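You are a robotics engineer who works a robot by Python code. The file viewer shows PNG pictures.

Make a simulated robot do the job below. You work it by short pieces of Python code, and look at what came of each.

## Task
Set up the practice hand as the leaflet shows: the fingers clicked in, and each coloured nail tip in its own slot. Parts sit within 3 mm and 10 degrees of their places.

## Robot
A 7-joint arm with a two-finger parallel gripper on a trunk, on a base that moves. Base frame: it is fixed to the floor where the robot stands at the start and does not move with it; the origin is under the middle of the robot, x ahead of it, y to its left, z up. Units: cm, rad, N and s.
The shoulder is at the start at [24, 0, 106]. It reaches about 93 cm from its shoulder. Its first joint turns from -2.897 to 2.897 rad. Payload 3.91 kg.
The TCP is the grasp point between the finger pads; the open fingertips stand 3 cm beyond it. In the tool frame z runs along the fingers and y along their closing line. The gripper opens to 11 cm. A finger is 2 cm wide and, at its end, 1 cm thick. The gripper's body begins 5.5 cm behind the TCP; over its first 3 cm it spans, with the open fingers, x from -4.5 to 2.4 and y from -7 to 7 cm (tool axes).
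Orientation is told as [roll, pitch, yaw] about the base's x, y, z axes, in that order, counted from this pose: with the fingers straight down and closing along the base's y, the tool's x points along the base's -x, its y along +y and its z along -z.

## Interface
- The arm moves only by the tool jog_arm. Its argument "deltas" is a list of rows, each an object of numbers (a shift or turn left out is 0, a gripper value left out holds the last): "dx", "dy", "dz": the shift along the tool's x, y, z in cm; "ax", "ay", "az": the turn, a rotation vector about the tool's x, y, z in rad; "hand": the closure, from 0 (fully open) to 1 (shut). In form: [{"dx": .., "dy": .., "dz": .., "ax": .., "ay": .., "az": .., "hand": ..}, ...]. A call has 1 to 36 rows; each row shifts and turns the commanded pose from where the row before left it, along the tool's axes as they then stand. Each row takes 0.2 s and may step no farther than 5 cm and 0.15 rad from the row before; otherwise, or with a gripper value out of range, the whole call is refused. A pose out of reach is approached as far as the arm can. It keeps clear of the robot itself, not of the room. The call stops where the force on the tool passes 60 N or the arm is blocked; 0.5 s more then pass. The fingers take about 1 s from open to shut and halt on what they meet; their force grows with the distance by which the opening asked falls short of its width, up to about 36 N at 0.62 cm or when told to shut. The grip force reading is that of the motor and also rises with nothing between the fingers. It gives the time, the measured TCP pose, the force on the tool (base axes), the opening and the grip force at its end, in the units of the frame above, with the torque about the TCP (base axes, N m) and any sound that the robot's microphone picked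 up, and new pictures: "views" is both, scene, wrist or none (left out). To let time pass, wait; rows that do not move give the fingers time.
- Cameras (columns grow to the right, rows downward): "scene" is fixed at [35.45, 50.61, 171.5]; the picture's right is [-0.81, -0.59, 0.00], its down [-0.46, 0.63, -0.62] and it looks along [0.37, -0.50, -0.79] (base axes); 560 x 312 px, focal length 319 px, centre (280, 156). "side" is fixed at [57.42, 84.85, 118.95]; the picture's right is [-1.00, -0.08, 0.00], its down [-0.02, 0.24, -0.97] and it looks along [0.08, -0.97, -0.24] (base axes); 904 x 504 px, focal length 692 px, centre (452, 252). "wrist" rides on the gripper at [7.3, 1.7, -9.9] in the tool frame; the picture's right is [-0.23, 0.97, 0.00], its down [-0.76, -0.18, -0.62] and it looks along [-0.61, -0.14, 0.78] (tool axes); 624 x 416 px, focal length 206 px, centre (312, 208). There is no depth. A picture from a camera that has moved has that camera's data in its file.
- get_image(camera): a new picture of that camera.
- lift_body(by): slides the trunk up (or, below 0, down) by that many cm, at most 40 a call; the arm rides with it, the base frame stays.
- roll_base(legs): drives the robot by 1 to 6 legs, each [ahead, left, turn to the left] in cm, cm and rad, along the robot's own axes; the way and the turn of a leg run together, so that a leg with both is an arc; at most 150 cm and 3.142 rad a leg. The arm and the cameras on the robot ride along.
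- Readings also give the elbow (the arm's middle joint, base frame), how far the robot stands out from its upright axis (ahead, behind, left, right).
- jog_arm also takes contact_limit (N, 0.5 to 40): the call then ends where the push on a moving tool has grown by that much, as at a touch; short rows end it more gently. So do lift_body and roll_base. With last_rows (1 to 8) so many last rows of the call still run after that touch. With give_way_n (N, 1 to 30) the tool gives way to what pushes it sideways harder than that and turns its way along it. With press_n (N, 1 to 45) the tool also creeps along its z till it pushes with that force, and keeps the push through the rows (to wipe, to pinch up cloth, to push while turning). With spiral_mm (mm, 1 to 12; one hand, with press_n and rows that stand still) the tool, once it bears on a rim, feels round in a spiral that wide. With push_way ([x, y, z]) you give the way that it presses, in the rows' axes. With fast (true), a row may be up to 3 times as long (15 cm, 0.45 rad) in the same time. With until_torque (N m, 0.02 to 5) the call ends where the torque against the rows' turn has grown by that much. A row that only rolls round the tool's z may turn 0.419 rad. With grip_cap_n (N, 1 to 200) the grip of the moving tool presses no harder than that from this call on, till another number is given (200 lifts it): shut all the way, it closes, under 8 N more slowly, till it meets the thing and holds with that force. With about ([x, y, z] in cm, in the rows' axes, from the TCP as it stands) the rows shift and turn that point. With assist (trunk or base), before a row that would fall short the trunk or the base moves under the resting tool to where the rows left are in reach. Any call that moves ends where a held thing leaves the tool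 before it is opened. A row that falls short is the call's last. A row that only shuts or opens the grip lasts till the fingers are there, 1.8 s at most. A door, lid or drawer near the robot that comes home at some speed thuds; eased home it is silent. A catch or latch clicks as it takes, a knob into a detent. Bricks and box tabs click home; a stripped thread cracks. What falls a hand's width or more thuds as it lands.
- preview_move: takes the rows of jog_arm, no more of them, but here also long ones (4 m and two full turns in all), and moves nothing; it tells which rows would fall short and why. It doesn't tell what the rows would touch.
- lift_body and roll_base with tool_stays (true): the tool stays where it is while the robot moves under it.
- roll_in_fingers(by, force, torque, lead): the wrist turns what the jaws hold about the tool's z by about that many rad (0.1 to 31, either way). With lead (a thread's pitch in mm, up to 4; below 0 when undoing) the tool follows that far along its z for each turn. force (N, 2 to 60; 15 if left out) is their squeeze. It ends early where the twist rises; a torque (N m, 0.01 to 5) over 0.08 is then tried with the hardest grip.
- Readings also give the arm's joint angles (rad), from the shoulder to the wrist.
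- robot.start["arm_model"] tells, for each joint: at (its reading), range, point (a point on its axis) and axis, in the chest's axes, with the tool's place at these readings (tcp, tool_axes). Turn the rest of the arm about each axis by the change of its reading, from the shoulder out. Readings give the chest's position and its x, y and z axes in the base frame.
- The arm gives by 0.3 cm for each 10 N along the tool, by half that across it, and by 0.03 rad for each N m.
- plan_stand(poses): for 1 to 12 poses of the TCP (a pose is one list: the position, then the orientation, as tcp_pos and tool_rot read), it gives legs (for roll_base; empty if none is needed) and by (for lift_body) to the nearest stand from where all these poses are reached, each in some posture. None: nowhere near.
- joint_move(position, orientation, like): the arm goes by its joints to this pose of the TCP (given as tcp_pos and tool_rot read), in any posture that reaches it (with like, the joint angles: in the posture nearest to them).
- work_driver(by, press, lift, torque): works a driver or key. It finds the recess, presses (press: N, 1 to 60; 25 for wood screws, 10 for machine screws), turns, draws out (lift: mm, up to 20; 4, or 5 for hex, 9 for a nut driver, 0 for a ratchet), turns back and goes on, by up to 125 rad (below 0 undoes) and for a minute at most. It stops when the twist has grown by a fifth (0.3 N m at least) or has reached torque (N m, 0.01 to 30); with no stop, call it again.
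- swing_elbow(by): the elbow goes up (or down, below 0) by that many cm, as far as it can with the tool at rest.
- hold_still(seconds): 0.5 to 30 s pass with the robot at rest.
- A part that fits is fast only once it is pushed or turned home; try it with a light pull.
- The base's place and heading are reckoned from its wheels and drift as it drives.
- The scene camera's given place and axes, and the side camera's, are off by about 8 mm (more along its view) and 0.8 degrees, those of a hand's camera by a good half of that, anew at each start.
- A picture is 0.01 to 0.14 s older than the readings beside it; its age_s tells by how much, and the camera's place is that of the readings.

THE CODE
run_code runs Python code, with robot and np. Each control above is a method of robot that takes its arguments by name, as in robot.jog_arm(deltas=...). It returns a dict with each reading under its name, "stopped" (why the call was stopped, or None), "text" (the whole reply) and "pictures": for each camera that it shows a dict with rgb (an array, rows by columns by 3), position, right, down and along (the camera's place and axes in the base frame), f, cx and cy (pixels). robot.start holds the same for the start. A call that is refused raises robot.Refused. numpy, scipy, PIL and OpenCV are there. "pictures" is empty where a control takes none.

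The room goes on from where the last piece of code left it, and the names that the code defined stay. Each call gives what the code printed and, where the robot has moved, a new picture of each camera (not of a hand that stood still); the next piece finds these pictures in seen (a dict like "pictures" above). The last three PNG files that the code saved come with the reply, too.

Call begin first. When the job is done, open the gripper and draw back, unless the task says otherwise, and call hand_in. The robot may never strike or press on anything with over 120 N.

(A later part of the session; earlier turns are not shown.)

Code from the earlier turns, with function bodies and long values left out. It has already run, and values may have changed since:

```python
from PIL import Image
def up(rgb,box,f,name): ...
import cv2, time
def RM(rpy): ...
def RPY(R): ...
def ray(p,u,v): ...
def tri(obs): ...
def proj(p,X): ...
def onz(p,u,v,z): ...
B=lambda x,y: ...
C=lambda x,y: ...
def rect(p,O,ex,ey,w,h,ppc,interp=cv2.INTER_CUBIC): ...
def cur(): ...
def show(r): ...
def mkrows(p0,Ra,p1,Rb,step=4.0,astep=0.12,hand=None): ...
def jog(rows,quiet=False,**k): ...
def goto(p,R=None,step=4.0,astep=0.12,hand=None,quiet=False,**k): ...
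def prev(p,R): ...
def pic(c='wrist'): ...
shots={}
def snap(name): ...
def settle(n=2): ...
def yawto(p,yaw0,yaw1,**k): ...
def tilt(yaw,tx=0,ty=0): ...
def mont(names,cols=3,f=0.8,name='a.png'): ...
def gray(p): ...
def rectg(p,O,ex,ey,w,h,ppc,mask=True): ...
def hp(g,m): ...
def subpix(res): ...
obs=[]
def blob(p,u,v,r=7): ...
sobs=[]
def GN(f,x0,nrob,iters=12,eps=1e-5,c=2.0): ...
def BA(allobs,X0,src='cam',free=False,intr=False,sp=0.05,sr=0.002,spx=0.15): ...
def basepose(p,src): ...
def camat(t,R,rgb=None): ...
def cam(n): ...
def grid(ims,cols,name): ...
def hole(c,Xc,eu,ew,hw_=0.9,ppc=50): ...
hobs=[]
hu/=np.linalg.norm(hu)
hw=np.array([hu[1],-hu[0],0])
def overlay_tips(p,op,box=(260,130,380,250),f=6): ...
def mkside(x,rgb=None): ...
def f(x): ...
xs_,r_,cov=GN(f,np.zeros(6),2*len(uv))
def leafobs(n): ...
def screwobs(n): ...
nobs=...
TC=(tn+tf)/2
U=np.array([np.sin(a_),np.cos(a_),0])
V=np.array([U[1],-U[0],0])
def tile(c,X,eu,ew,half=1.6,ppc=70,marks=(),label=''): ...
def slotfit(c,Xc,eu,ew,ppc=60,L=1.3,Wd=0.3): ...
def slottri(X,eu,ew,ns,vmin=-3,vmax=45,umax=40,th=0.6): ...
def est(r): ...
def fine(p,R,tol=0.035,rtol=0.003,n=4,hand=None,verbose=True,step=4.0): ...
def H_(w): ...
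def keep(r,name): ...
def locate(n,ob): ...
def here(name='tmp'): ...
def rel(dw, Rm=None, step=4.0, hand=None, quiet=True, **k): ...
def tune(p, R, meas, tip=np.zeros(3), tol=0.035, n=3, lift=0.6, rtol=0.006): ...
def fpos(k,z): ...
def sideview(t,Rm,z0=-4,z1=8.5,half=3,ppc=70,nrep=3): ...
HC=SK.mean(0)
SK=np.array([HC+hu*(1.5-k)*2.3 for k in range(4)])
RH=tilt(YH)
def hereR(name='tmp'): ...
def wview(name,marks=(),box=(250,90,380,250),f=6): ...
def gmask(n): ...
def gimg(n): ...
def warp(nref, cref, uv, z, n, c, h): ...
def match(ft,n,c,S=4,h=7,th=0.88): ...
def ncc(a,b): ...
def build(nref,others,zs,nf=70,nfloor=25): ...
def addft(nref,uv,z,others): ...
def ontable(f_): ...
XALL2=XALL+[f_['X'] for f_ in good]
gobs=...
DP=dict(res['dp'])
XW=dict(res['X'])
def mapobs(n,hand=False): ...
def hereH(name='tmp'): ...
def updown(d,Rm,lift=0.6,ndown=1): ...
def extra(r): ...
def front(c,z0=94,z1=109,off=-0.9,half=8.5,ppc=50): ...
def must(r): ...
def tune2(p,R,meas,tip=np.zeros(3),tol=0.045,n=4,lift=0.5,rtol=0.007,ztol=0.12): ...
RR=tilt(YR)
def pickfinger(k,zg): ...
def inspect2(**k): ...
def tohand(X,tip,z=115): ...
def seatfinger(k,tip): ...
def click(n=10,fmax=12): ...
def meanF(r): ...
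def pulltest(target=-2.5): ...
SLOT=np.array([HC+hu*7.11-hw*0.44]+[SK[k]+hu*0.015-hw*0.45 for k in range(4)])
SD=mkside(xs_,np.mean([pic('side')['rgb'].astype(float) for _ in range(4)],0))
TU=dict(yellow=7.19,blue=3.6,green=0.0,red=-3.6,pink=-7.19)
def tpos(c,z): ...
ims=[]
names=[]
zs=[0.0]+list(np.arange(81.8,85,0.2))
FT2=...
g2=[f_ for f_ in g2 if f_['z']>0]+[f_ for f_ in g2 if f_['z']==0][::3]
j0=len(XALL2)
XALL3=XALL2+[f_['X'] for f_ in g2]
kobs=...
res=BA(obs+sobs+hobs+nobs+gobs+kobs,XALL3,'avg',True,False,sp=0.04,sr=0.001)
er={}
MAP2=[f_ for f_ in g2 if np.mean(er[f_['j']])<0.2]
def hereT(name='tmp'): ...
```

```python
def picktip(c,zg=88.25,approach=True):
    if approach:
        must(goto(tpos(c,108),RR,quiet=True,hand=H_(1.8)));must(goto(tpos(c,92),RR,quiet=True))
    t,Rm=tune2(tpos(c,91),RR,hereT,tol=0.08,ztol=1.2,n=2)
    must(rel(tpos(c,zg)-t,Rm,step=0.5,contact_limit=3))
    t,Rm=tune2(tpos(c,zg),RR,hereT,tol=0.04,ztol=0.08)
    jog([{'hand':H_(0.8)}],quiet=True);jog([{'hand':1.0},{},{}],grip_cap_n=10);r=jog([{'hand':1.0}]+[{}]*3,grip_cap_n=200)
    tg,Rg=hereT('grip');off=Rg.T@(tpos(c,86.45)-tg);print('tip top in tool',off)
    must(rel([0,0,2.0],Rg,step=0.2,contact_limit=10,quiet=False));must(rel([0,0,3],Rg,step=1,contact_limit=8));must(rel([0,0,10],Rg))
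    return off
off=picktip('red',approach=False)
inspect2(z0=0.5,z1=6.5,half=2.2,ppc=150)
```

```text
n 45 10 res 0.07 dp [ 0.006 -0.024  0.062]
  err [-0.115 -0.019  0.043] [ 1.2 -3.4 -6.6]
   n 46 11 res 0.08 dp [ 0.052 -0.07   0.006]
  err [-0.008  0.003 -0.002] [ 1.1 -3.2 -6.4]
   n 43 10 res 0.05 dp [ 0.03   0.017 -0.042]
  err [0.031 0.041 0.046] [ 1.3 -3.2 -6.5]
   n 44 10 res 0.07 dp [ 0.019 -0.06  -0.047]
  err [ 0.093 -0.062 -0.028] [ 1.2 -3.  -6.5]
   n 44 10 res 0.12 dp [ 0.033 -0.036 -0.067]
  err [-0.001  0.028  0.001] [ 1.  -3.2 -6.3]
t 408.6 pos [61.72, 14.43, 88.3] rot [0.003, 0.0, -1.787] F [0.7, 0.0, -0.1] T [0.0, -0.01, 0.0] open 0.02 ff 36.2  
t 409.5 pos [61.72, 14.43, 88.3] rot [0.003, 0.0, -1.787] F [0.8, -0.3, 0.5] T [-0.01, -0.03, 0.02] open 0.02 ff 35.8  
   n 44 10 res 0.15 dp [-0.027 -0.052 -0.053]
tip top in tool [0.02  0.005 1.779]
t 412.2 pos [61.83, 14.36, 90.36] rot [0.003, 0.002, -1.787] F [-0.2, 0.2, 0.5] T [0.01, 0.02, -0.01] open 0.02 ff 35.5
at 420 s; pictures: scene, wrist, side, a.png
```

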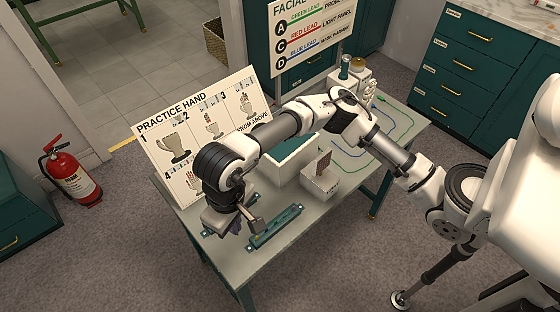

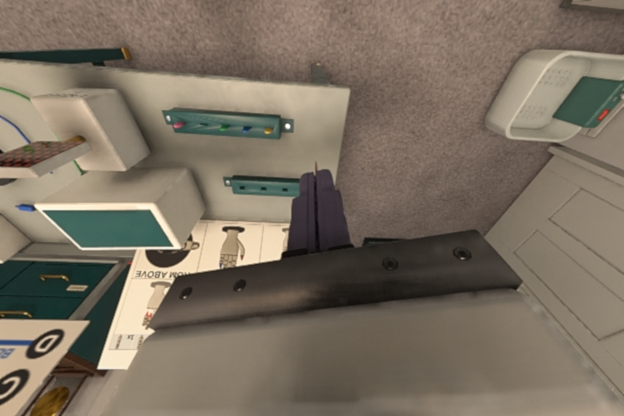

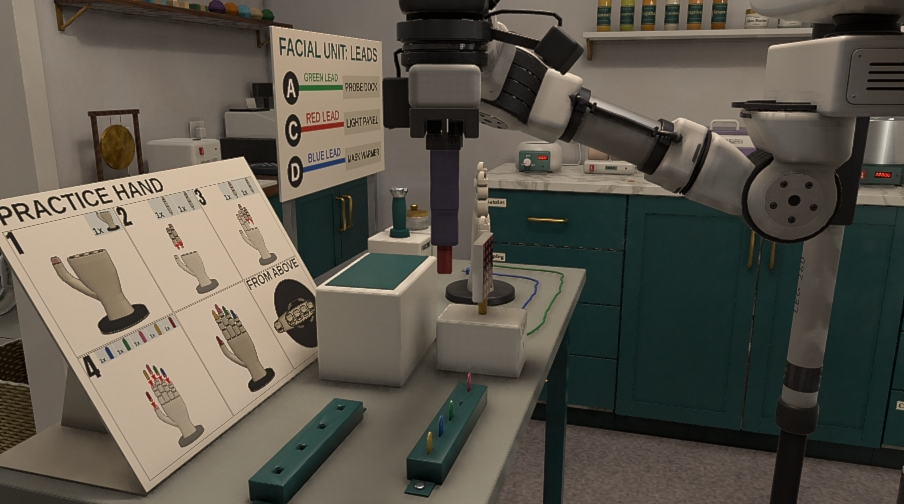

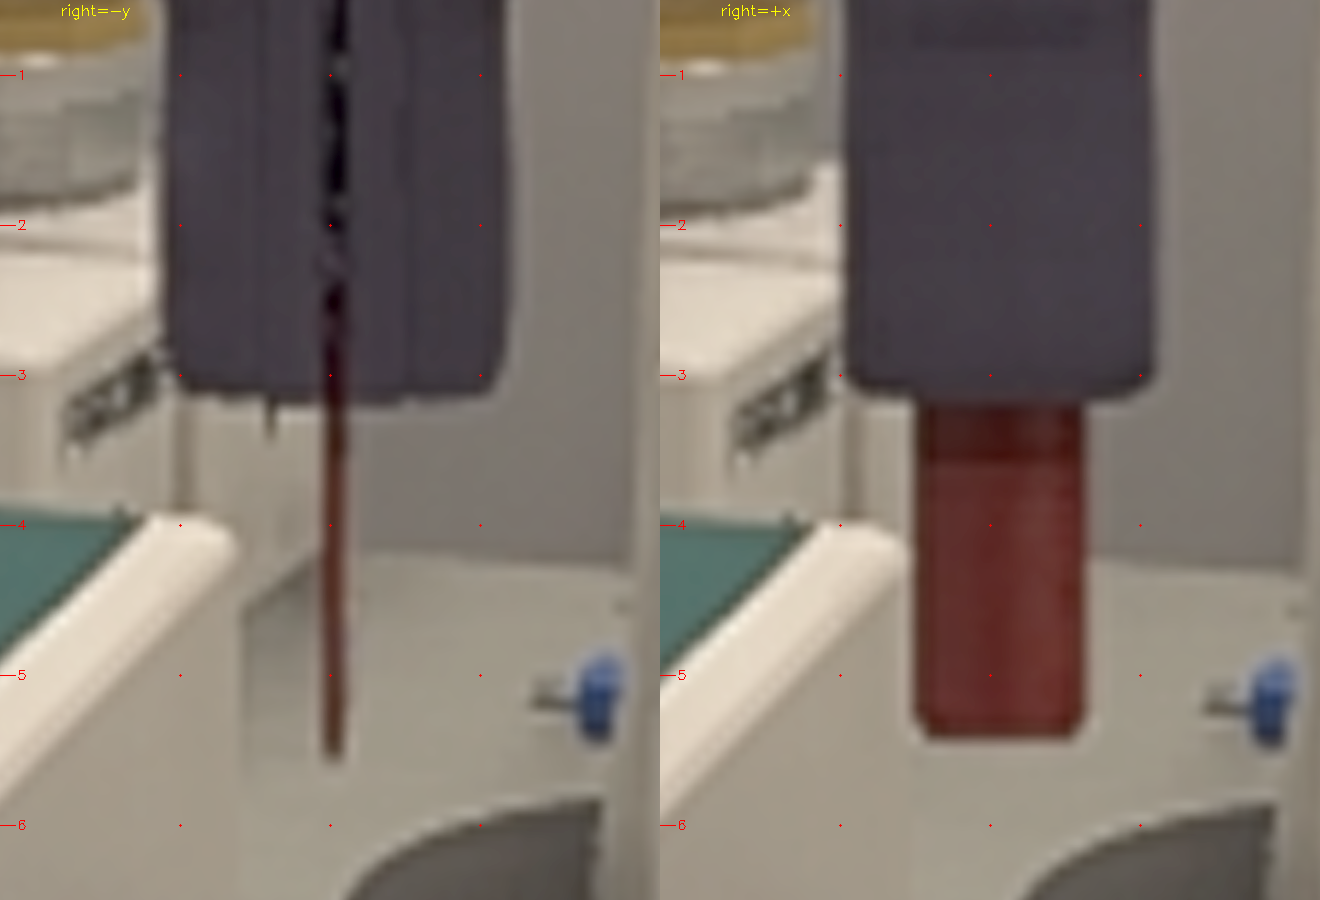

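```python
def overslot(i,tip):
    X=SLOT[i];tohand(X,tip,z=116)
    p=X-RH@tip;p[2]=114.0
    t,Rm=tune2(p,RH,hereH,tol=0.09,ztol=2.5,n=2)
    must(rel(X+[0,0,1.8]-(t+Rm@tip),Rm,step=0.7,contact_limit=3))
    t,Rm=tune2(X+[0,0,1.6],RH,hereH,tip=tip,tol=0.06,n=2,ztol=0.3)
    must(rel(X+[0,0,0.4]-(t+Rm@tip),Rm,step=0.2,contact_limit=2.5))
    t,Rm=tune2(X+[0,0,0.35],RH,hereH,tip=tip,tol=0.04,lift=0.4)
    mk=[X+hu*a*0.65+hw*b*0.15 for a in(-1,1) for b in(-1,1)]
    Image.fromarray(wview('tmp',mk,box=(285,130,345,200),f=14)).save('a.png')
    return t,Rm
TIP=np.array([0.0,0.0,5.42])
t,R_=overslot(0,TIP)
```

```text
n 51 9 res 0.07 dp [-0.03   0.01  -0.009]
  err [-0.07   0.047 -2.206] [-0.7  1.6 -4.5]
   n 50 8 res 0.05 dp [-0.008  0.041 -0.006]
  err [ 0.087  0.015 -0.026] [ 0.5  2.8 -4.2]
   n 50 8 res 0.06 dp [-0.015  0.033 -0.01 ]
  err [0.084 0.008 0.007] [ 0.3  2.7 -4.3]
   n 50 8 res 0.13 dp [ 0.074  0.052 -0.048]
  err [-0.055  0.005 -0.022] [ 0.2  2.7 -4.5]
   n 48 7 res 0.05 dp [-0.036  0.036  0.008]
  err [ 0.104 -0.053 -0.047] [ 0.8  2.9 -4.1]
   n 49 7 res 0.06 dp [-0.09  -0.021 -0.036]
  err [ 0.008  0.043 -0.001] [ 0.1  2.7 -4.2]
   n 49 7 res 0.07 dp [-0.051 -0.013 -0.021]
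  err [-0.003 -0.02  -0.06 ] [ 0.3  2.6 -4.5]
at 439 s; pictures: scene, wrist, side, a.png
```

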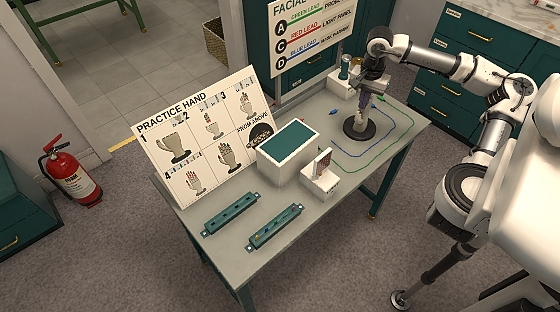

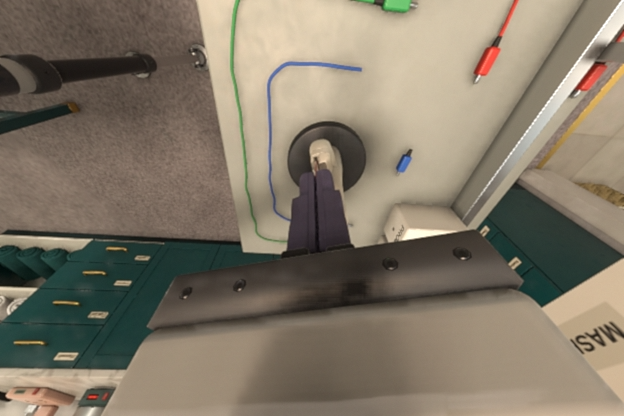

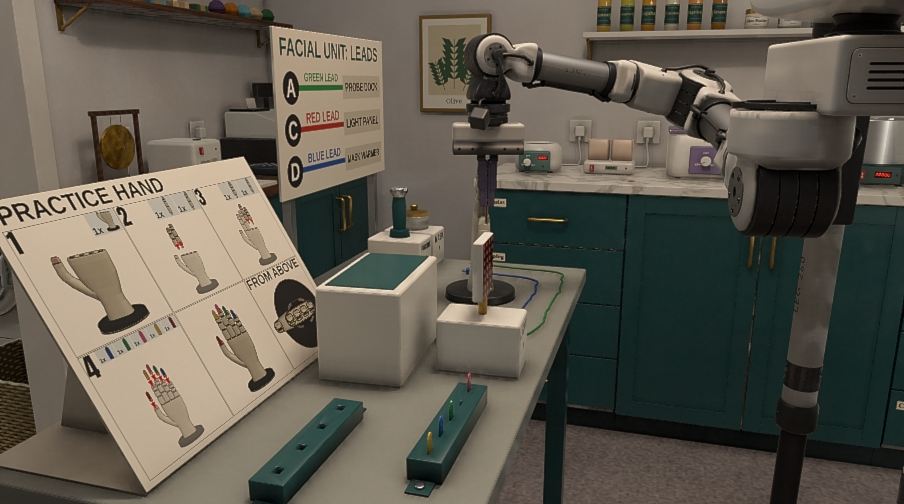

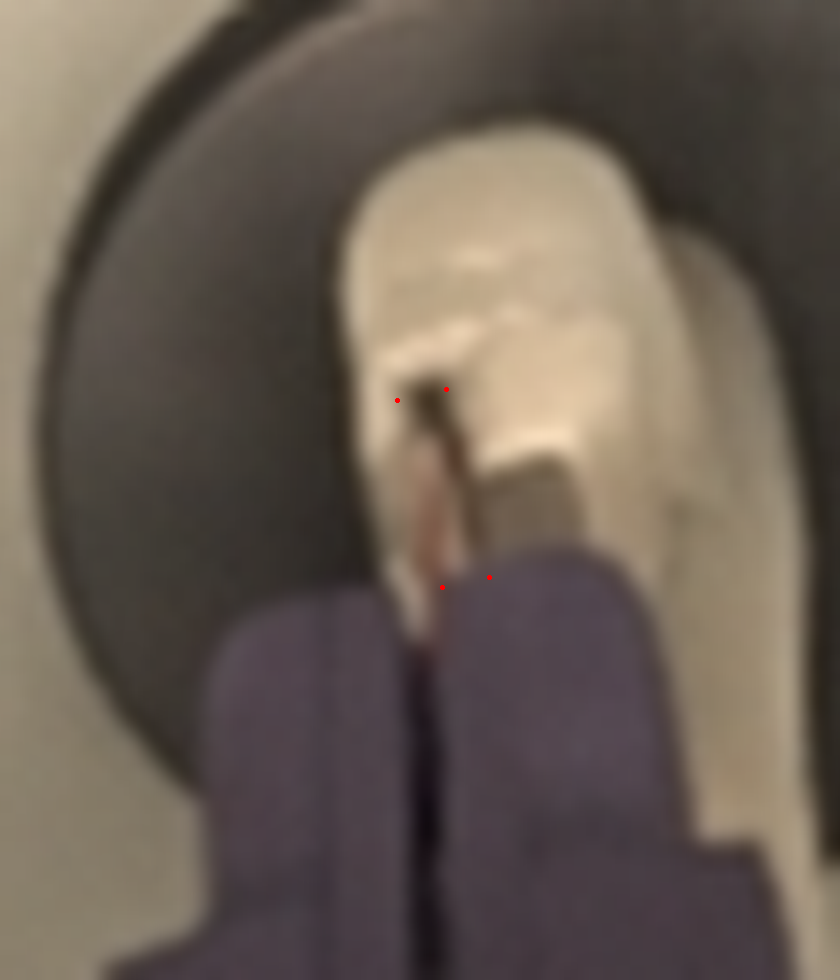

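```python
def enter(i,tip,t,Rm,depth=0.45):
    e=SLOT[i]-(t+Rm@tip)
    r=rel([e[0]*.4,e[1]*.4,e[2]-depth],Rm,step=0.1,contact_limit=2.5,quiet=False);print(extra(r))
    t,Rm=hereH();e=SLOT[i]-(t+Rm@tip);print('depth',e);return r,e
def bottom(i,tip,fmax=3.5,n=8):
    for k in range(n):
        r=jog([{'dz':0.12},{},{},{}],quiet=True);print(r['tcp_pos'],round(SLOT[i][2]+tip[2]-r['tcp_pos'][2],2),extra(r))
        if meanF(r)[2]>fmax: break
    t,Rm=hereH();e=SLOT[i]-(t+Rm@tip);print('depth',e);return e
r,e=enter(0,TIP,t,R_)
if not r['stopped']: bottom(0,TIP)
Image.fromarray(wview('tmp',[],box=(285,130,345,200),f=14)).save('a.png')
```

```text
t 441.4 pos [59.96, -26.16, 101.6] rot [0.002, -0.002, -1.475] F [-0.1, -0.2, 0.4] T [0.02, 0.02, 0.03] open 0.02 ff 35.8  
[]
   n 49 7 res 0.11 dp [ 0.055  0.043 -0.021]
depth [-0.027  0.034  0.504]
[59.9, -26.12, 101.56] 0.51 ['mean force: [-0.22, -0.21, 0.12]']
[60.01, -26.23, 101.32] 0.75 ['mean force: [0.37, 0.22, -0.02]']
[59.96, -26.24, 101.16] 0.91 ['mean force: [0.22, -0.07, -0.38]']
[59.95, -26.23, 101.15] 0.92 ['mean force: [0.52, -0.01, 2.31]']
[59.95, -26.23, 101.15] 0.92 ['mean force: [0.03, -0.18, 5.02]']
   n 49 7 res 0.07 dp [-0.004  0.04   0.056]
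depth [-0.003  0.019  0.898]
at 447 s; pictures: scene, wrist, side, a.png
```

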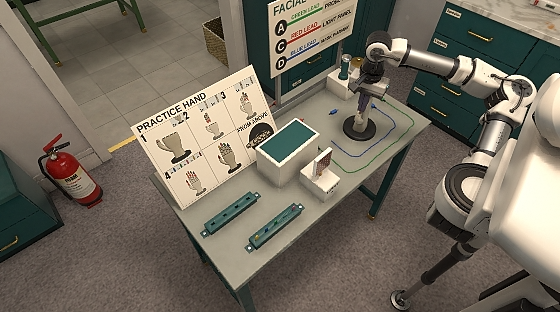

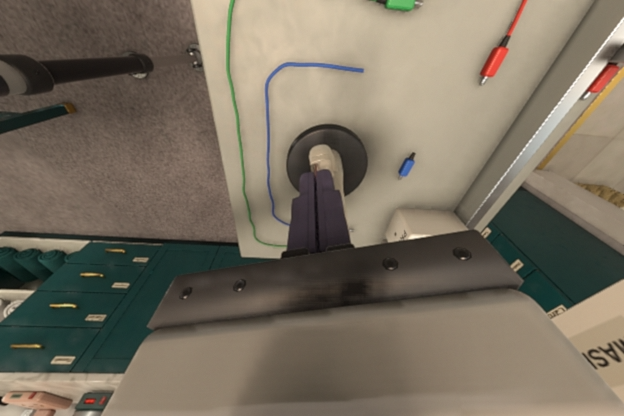

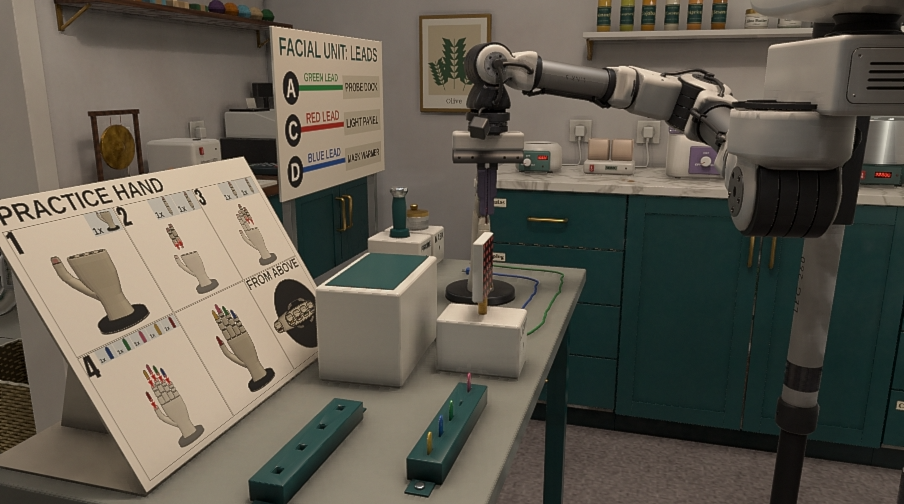

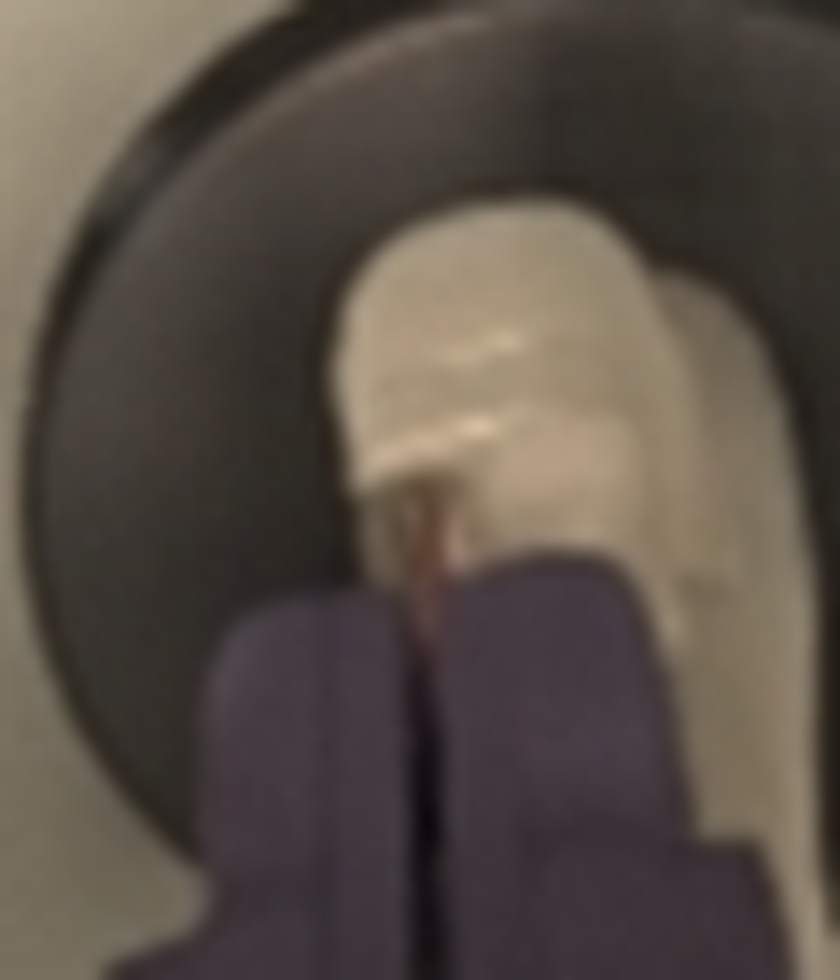

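```python
def release():
    r=jog([{},{},{}],quiet=True);fz=meanF(r)[2]
    r=jog([{'dz':-float(np.clip(fz*0.03,0.05,0.3))},{},{},{}],quiet=True);print(r['tcp_pos'],extra(r))
    r=jog([{'hand':H_(1.3)},{},{}]);print(extra(r))
    t,Rm=cur();must(rel([0,0,2.0],Rm,step=0.4,contact_limit=3));must(rel([0,0,114-t[2]-2],Rm,step=2))
release()
must(goto([55,-31,113],RH,quiet=True));settle();hereH('C0')
up(shots['C0']['rgb'],(290,40,400,210),6,'b.png')
must(goto([63,8,114],RR,quiet=True))
off=picktip('yellow')
inspect2(z0=0.5,z1=6.5,half=2.2,ppc=150)
```

```text
[59.95, -26.23, 101.15] ['mean force: [0.04, -0.19, 2.44]']
t 449.3 pos [59.97, -26.1, 101.04] rot [0.002, 0.0, -1.478] F [0.3, 0.6, 0.8] T [-0.02, 0.0, -0.01] open 1.31 ff 0.1  
['mean force: [0.24, -0.06, 0.86]']
   n 51 9 res 0.12 dp [0.009 0.07  0.048]
   n 54 16 res 0.06 dp [ 0.065 -0.022  0.116]
  err [ 0.15   0.016 -1.027] [-1.1  1.   1. ]
   n 53 15 res 0.09 dp [-0.042 -0.006 -0.042]
  err [ 0.059 -0.047 -0.151] [-1.5  1.2  0.6]
   n 44 6 res 0.05 dp [ 0.032  0.02  -0.028]
  err [-0.042  0.048  0.036] [-0.5  1.2  1.1]
   n 44 6 res 0.05 dp [0.055 0.03  0.091]
  err [ 0.008 -0.048  0.047] [-0.8  1.2  1.1]
   n 44 6 res 0.05 dp [0.061 0.035 0.092]
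  err [-0.018 -0.018  0.032] [-0.6  1.2  1.2]
t 467.6 pos [64.08, 24.96, 88.13] rot [0.0, 0.002, -1.793] F [-0.8, 0.8, -0.1] T [0.01, 0.02, -0.03] open 0.02 ff 35.8  
t 468.5 pos [64.08, 24.96, 88.13] rot [0.0, 0.002, -1.793] F [-0.4, 0.5, 0.1] T [0.04, -0.03, -0.01] open 0.02 ff 35.7  
   n 44 6 res 0.06 dp [0.053 0.037 0.093]
tip top in tool [-0.024 -0.008  1.775]
t 471.2 pos [64.17, 24.88, 90.34] rot [0.0, 0.002, -1.793] F [-0.3, 0.4, 0.4] T [-0.01, 0.03, 0.01] open 0.02 ff 36.1
at 479 s; pictures: scene, wrist, side, b.png, a.png
```

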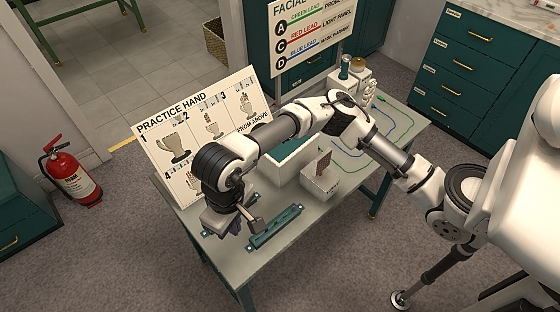

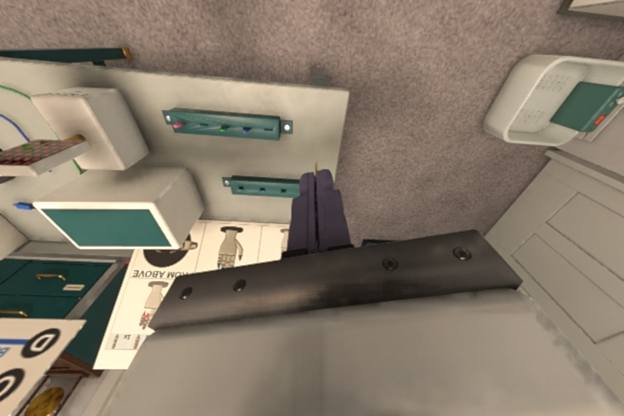

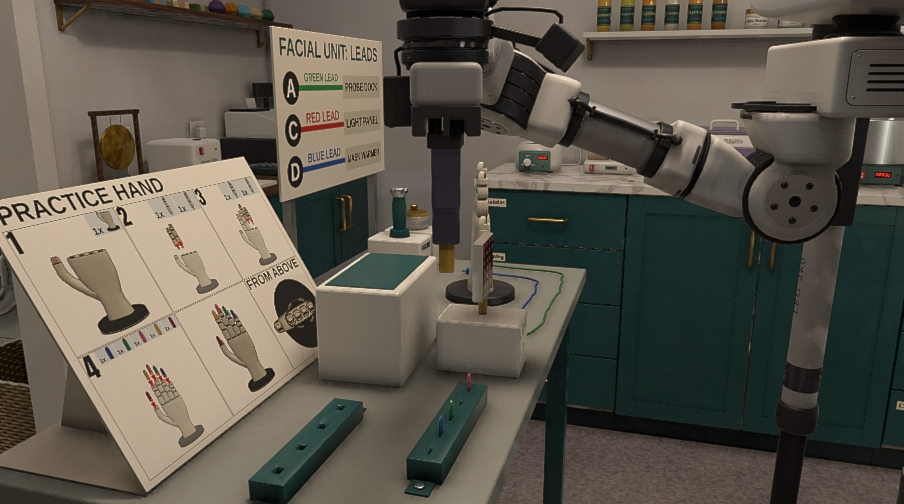

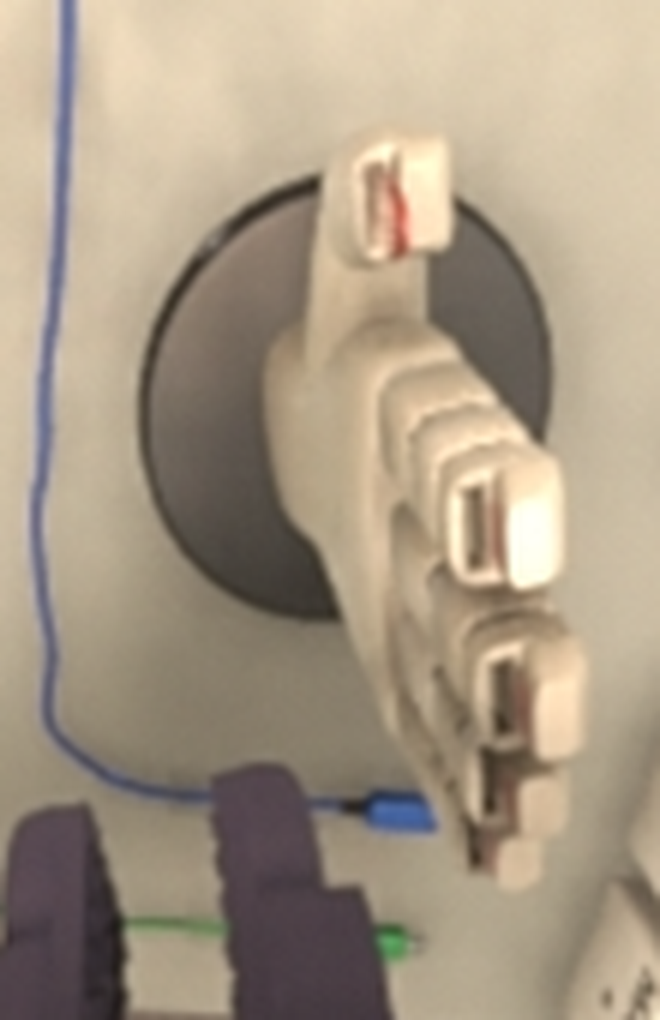

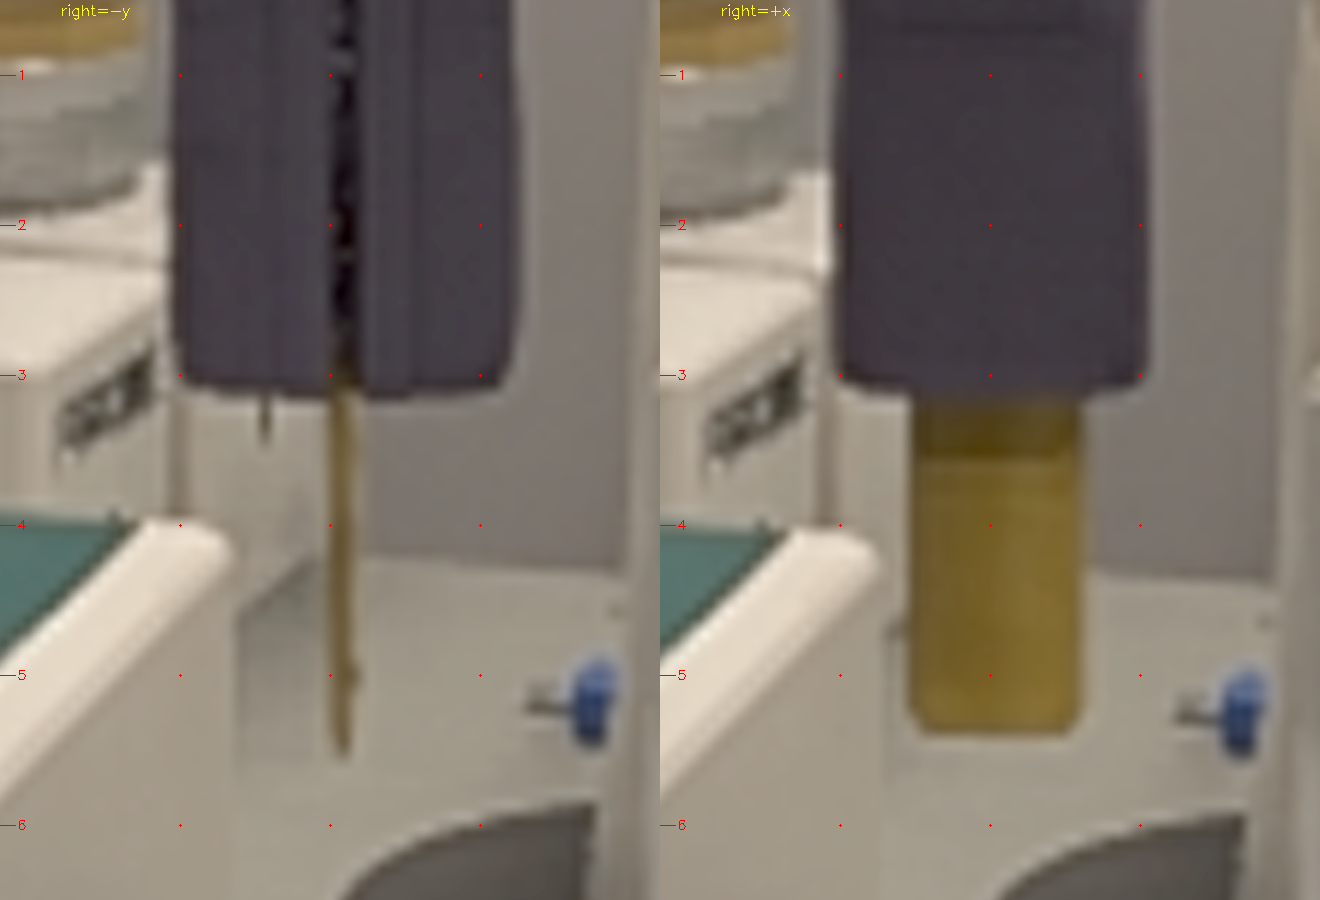

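```python
def tiptop(n,X,col):
    c=cam(n);return proj(c,X+[0,0,2.6]),proj(c,X)
print([(a-[290,40])*6 for a in tiptop('C0',SLOT[0],'red')])
TIP=np.array([0.02,0.02,5.42])
t,R_=overslot(1,TIP)
r,e=enter(1,TIP,t,R_)
if not r['stopped']: bottom(1,TIP)
Image.fromarray(wview('tmp',[],box=(285,130,345,200),f=14)).save('b.png')
```

```text
[array([406.255, 225.352]), array([379.937, 206.395])]
   n 53 9 res 0.08 dp [ 0.006 -0.021  0.002]
  err [-0.094  0.009 -2.312] [ 5.6 -0.6 -0.6]
   n 54 10 res 0.06 dp [-0.007 -0.018  0.04 ]
  err [-0.104 -0.011 -0.07 ] [ 5.5 -0.4 -1. ]
   n 54 10 res 0.07 dp [ 0.014 -0.016 -0.01 ]
  err [ 0.002  0.044 -0.13 ] [ 5.4 -0.2 -1.1]
   n 56 10 res 0.06 dp [-0.015 -0.031  0.003]
  err [ 0.001  0.016 -0.203] [ 5.5 -0.2 -1. ]
   n 56 10 res 0.05 dp [ 0.002 -0.055 -0.007]
  err [ 0.037 -0.069 -0.009] [ 5.3  0.4 -0.8]
   n 56 10 res 0.06 dp [0.06  0.022 0.05 ]
  err [-0.014 -0.094 -0.006] [ 5.7  0.1 -0.9]
   n 56 10 res 0.1 dp [-0.01   0.082 -0.004]
  err [-0.03   0.04   0.041] [ 5.1 -0.  -1.2]
   n 55 10 res 0.08 dp [-0.02   0.09   0.014]
  err [ 0.028  0.072 -0.008] [ 5.1  0.2 -1. ]
   n 56 10 res 0.05 dp [0.055 0.02  0.012]
  err [ 0.029 -0.005 -0.011] [ 5.5  0.2 -1.2]
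t 500.3 pos [60.18, -29.82, 108.61] rot [-0.001, -0.006, -1.477] F [0.3, 0.2, 0.0] T [-0.01, -0.05, -0.02] open 0.02 ff 35.9  
[]
   n 55 10 res 0.08 dp [ 0.068 -0.003 -0.01 ]
depth [0.026 0.018 0.418]
[60.24, -29.79, 108.35] 0.57 ['mean force: [-0.02, -0.25, -0.18]']
[60.28, -29.8, 108.1] 0.82 ['mean force: [0.34, -0.23, 0.07]']
[60.26, -29.92, 108.05] 0.87 ['mean force: [0.08, 0.06, 0.06]']
[60.25, -29.91, 108.04] 0.88 ['mean force: [0.15, -0.01, 2.13]']
[60.24, -29.91, 108.04] 0.88 ['mean force: [0.35, -0.32, 4.98]']
   n 55 10 res 0.06 dp [0.016 0.08  0.044]
depth [-0.004  0.011  0.858]
at 505 s; pictures: scene, wrist, side, a.png, b.png
```

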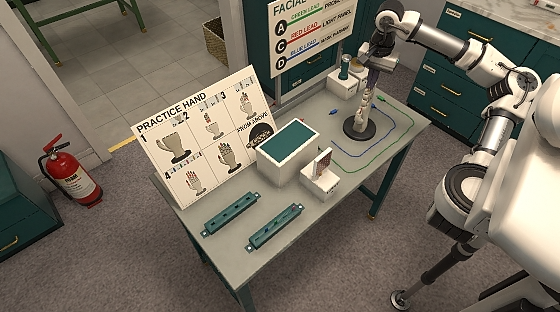

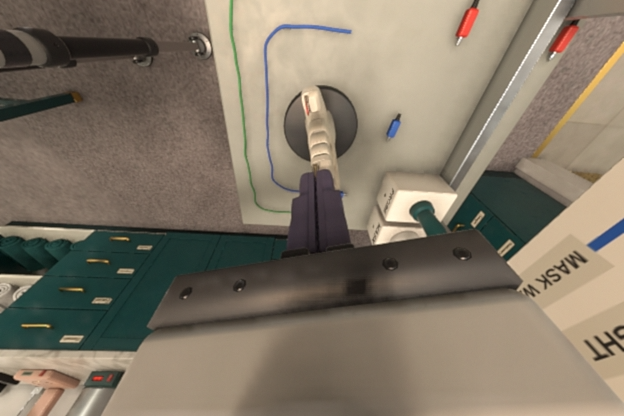

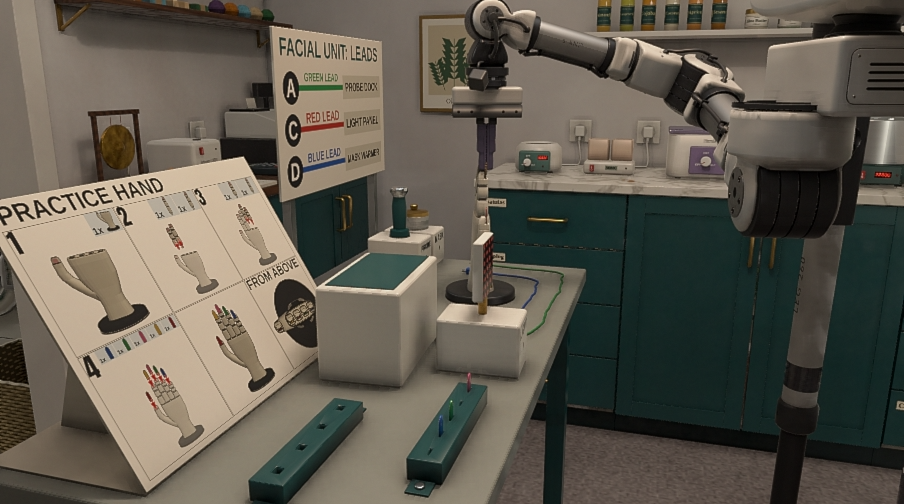

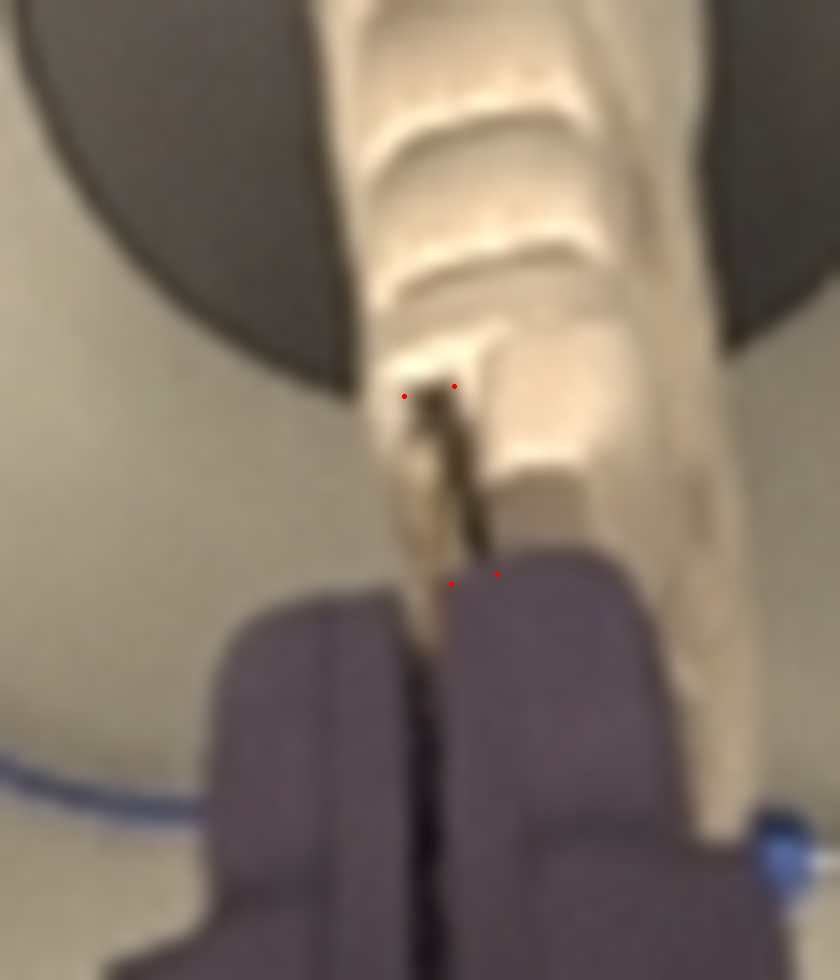

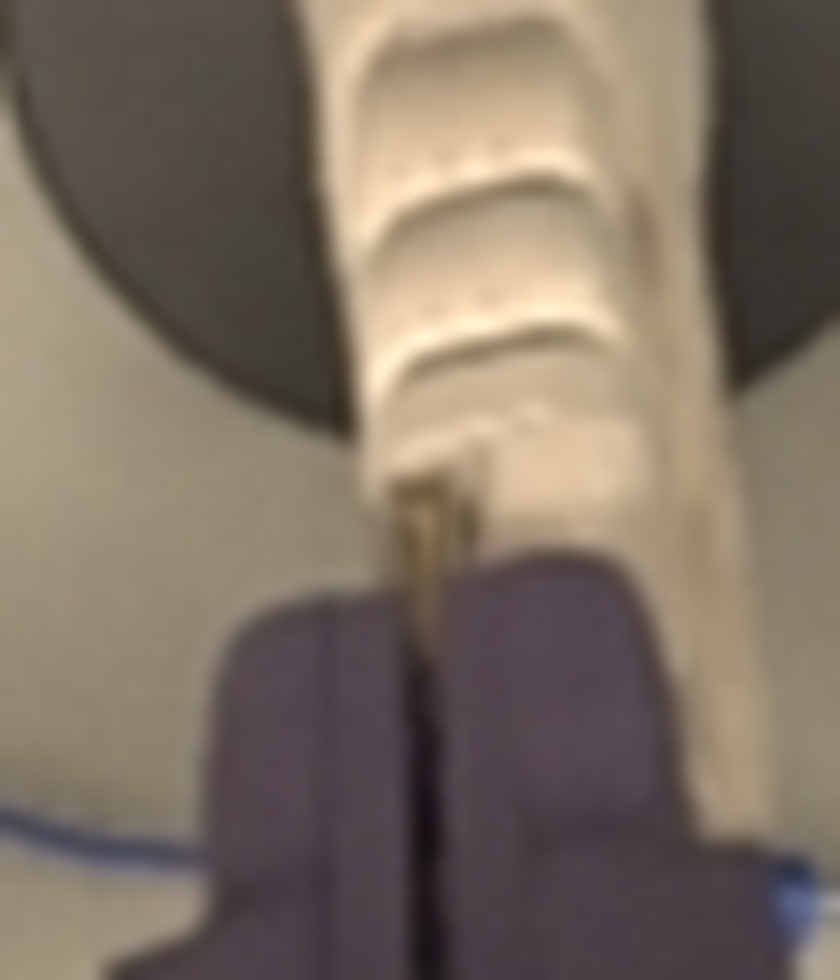

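```python
release()
must(goto([63,8,114],RR,quiet=True))
off=picktip('pink')
inspect2(z0=0.5,z1=6.5,half=2.2,ppc=150)
```

```text
[60.24, -29.91, 108.04] ['mean force: [0.25, -0.52, 2.9]']
t 508.0 pos [60.24, -29.91, 108.05] rot [-0.001, -0.006, -1.477] F [0.3, 0.4, 0.2] T [-0.01, 0.0, -0.03] open 1.35 ff 0.1  
['mean force: [0.33, 0.26, 0.71]']
   n 41 8 res 0.07 dp [-0.04   0.003 -0.03 ]
  err [-0.145 -0.045 -1.046] [-2.9  2.3  3.4]
   n 42 9 res 0.07 dp [ 0.083 -0.027  0.018]
  err [-0.065 -0.008 -0.149] [-2.8  2.6  3.6]
   n 38 7 res 0.12 dp [-0.016  0.062 -0.059]
  err [ 0.005  0.078 -0.064] [-2.9  3.   3.7]
   n 38 7 res 0.1 dp [ 0.059 -0.003 -0.024]
  err [-0.027 -0.041  0.   ] [-2.9  2.9  4.1]
   n 38 7 res 0.15 dp [-0.022 -0.025 -0.067]
  err [0.018 0.036 0.   ] [-2.7  2.9  3.5]
t 523.3 pos [61.06, 10.89, 88.35] rot [0.003, -0.001, -1.795] F [0.5, 0.3, -0.1] T [-0.01, 0.02, -0.01] open 0.03 ff 36.1  
t 524.2 pos [61.06, 10.89, 88.35] rot [0.003, -0.001, -1.795] F [0.5, 0.4, -0.1] T [-0.03, -0.02, 0.02] open 0.03 ff 36.2  
   n 37 6 res 0.08 dp [ 0.003  0.021 -0.096]
tip top in tool [ 0.055 -0.006  1.762]
t 526.9 pos [60.99, 10.89, 90.18] rot [0.003, -0.001, -1.795] F [0.2, -0.1, -0.3] T [0.0, 0.01, 0.05] open 0.03 ff 36.1
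at 535 s; pictures: scene, wrist, side, a.png
```

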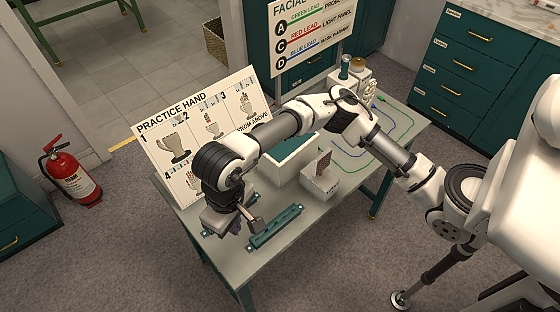

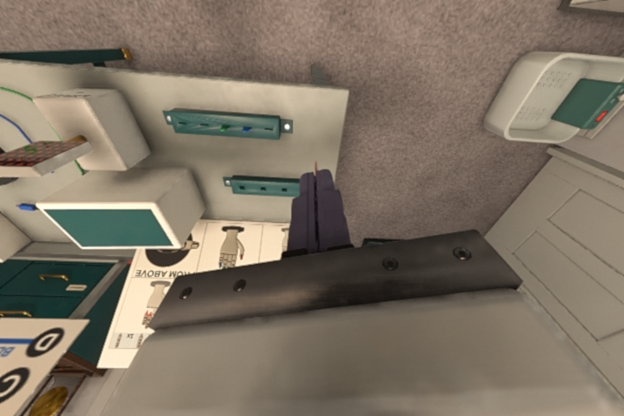

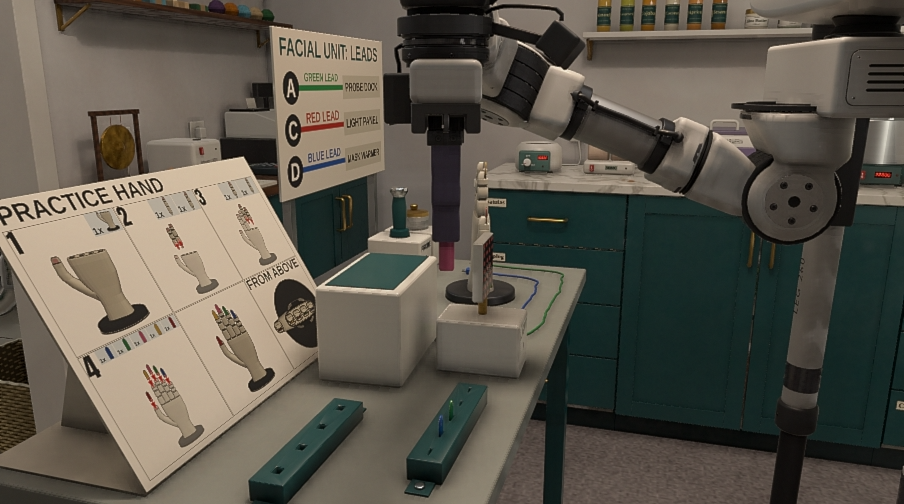

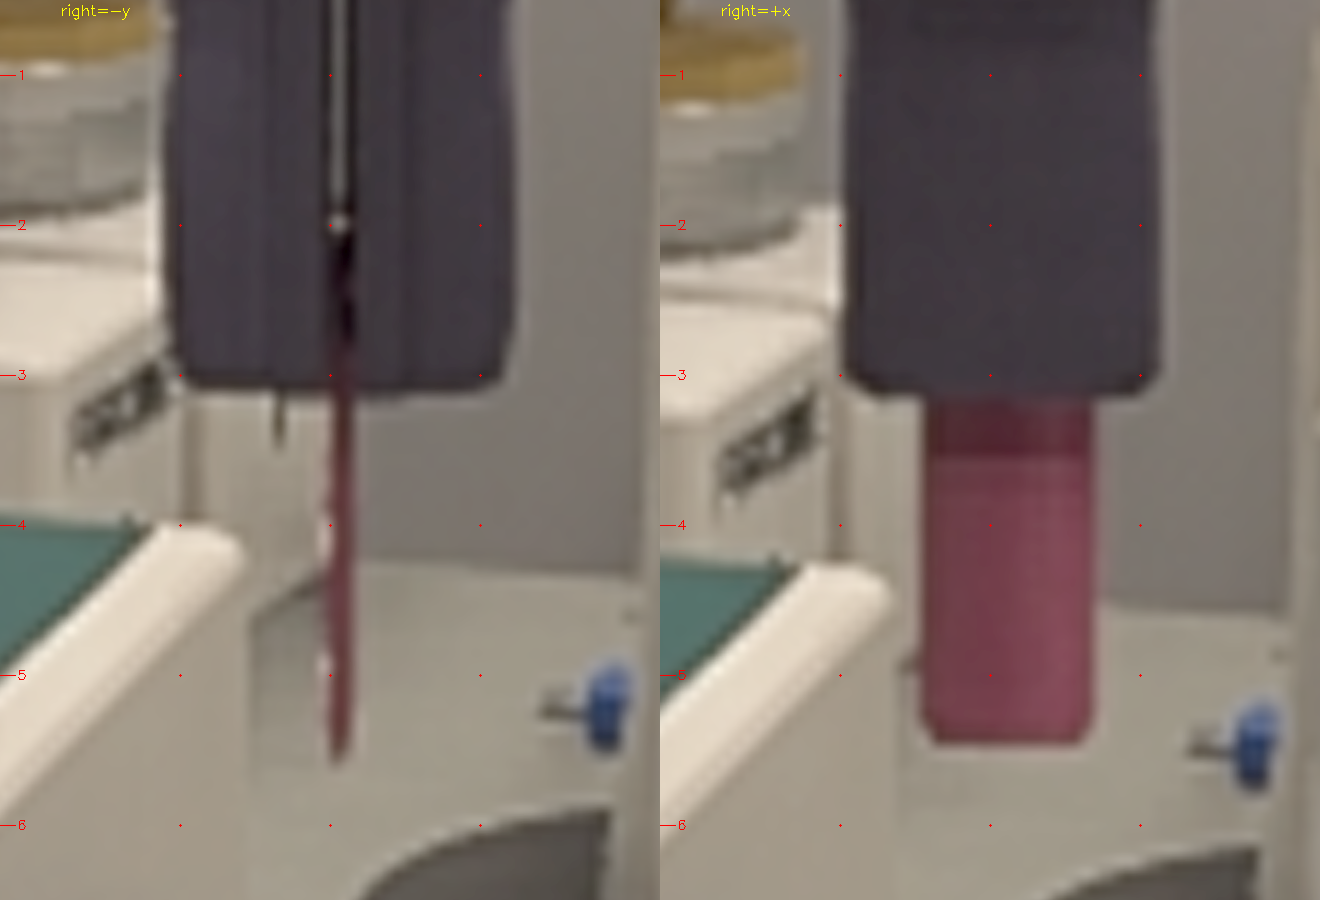

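```python
TIP=np.array([0.035,0.005,5.47])
t,R_=overslot(2,TIP)
r,e=enter(2,TIP,t,R_)
if not r['stopped']: bottom(2,TIP)
Image.fromarray(wview('tmp',[],box=(285,130,345,200),f=14)).save('a.png')
```

```text
n 50 10 res 0.06 dp [0.053 0.011 0.008]
  err [-0.236  0.039 -2.047] [ 1.6 -1.7 -4.2]
   n 50 10 res 0.08 dp [-0.013 -0.     0.035]
  err [-0.082  0.043 -0.16 ] [ 1.3 -2.1 -3.9]
   n 53 10 res 0.07 dp [ 0.136 -0.022  0.039]
  err [ 0.074 -0.065 -0.199] [ 1.5 -0.9 -3.8]
   n 53 10 res 0.05 dp [0.025 0.008 0.063]
  err [-0.016 -0.002 -0.058] [ 1.4 -1.2 -3.8]
   n 53 10 res 0.05 dp [0.023 0.06  0.001]
  err [ 0.007 -0.039  0.013] [ 1.8 -1.3 -3.9]
t 549.7 pos [60.62, -32.08, 109.9] rot [-0.001, 0.0, -1.475] F [-0.8, 1.1, 0.1] T [-0.02, -0.03, 0.0] open 0.03 ff 36.2  
[]
   n 53 10 res 0.05 dp [-0.022 -0.032  0.011]
depth [-0.012 -0.033  0.419]
[60.39, -32.11, 109.8] 0.47 ['mean force: [-0.13, 0.12, -0.4]']
[60.54, -32.02, 109.53] 0.74 ['mean force: [0.42, 0.36, 0.05]']
[60.41, -32.12, 109.44] 0.83 ['mean force: [-0.14, -0.02, -0.22]']
[60.5, -32.02, 109.26] 1.01 ['mean force: [1.06, -1.39, 1.3]']
[60.5, -32.02, 109.26] 1.01 ['mean force: [0.28, -0.29, 2.67]']
[60.49, -32.02, 109.25] 1.02 ['mean force: [0.72, -0.98, 6.58]']
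   n 52 9 res 0.07 dp [0.024 0.044 0.085]
depth [ 0.022 -0.055  0.925]
at 556 s; pictures: scene, wrist, side, a.png
```

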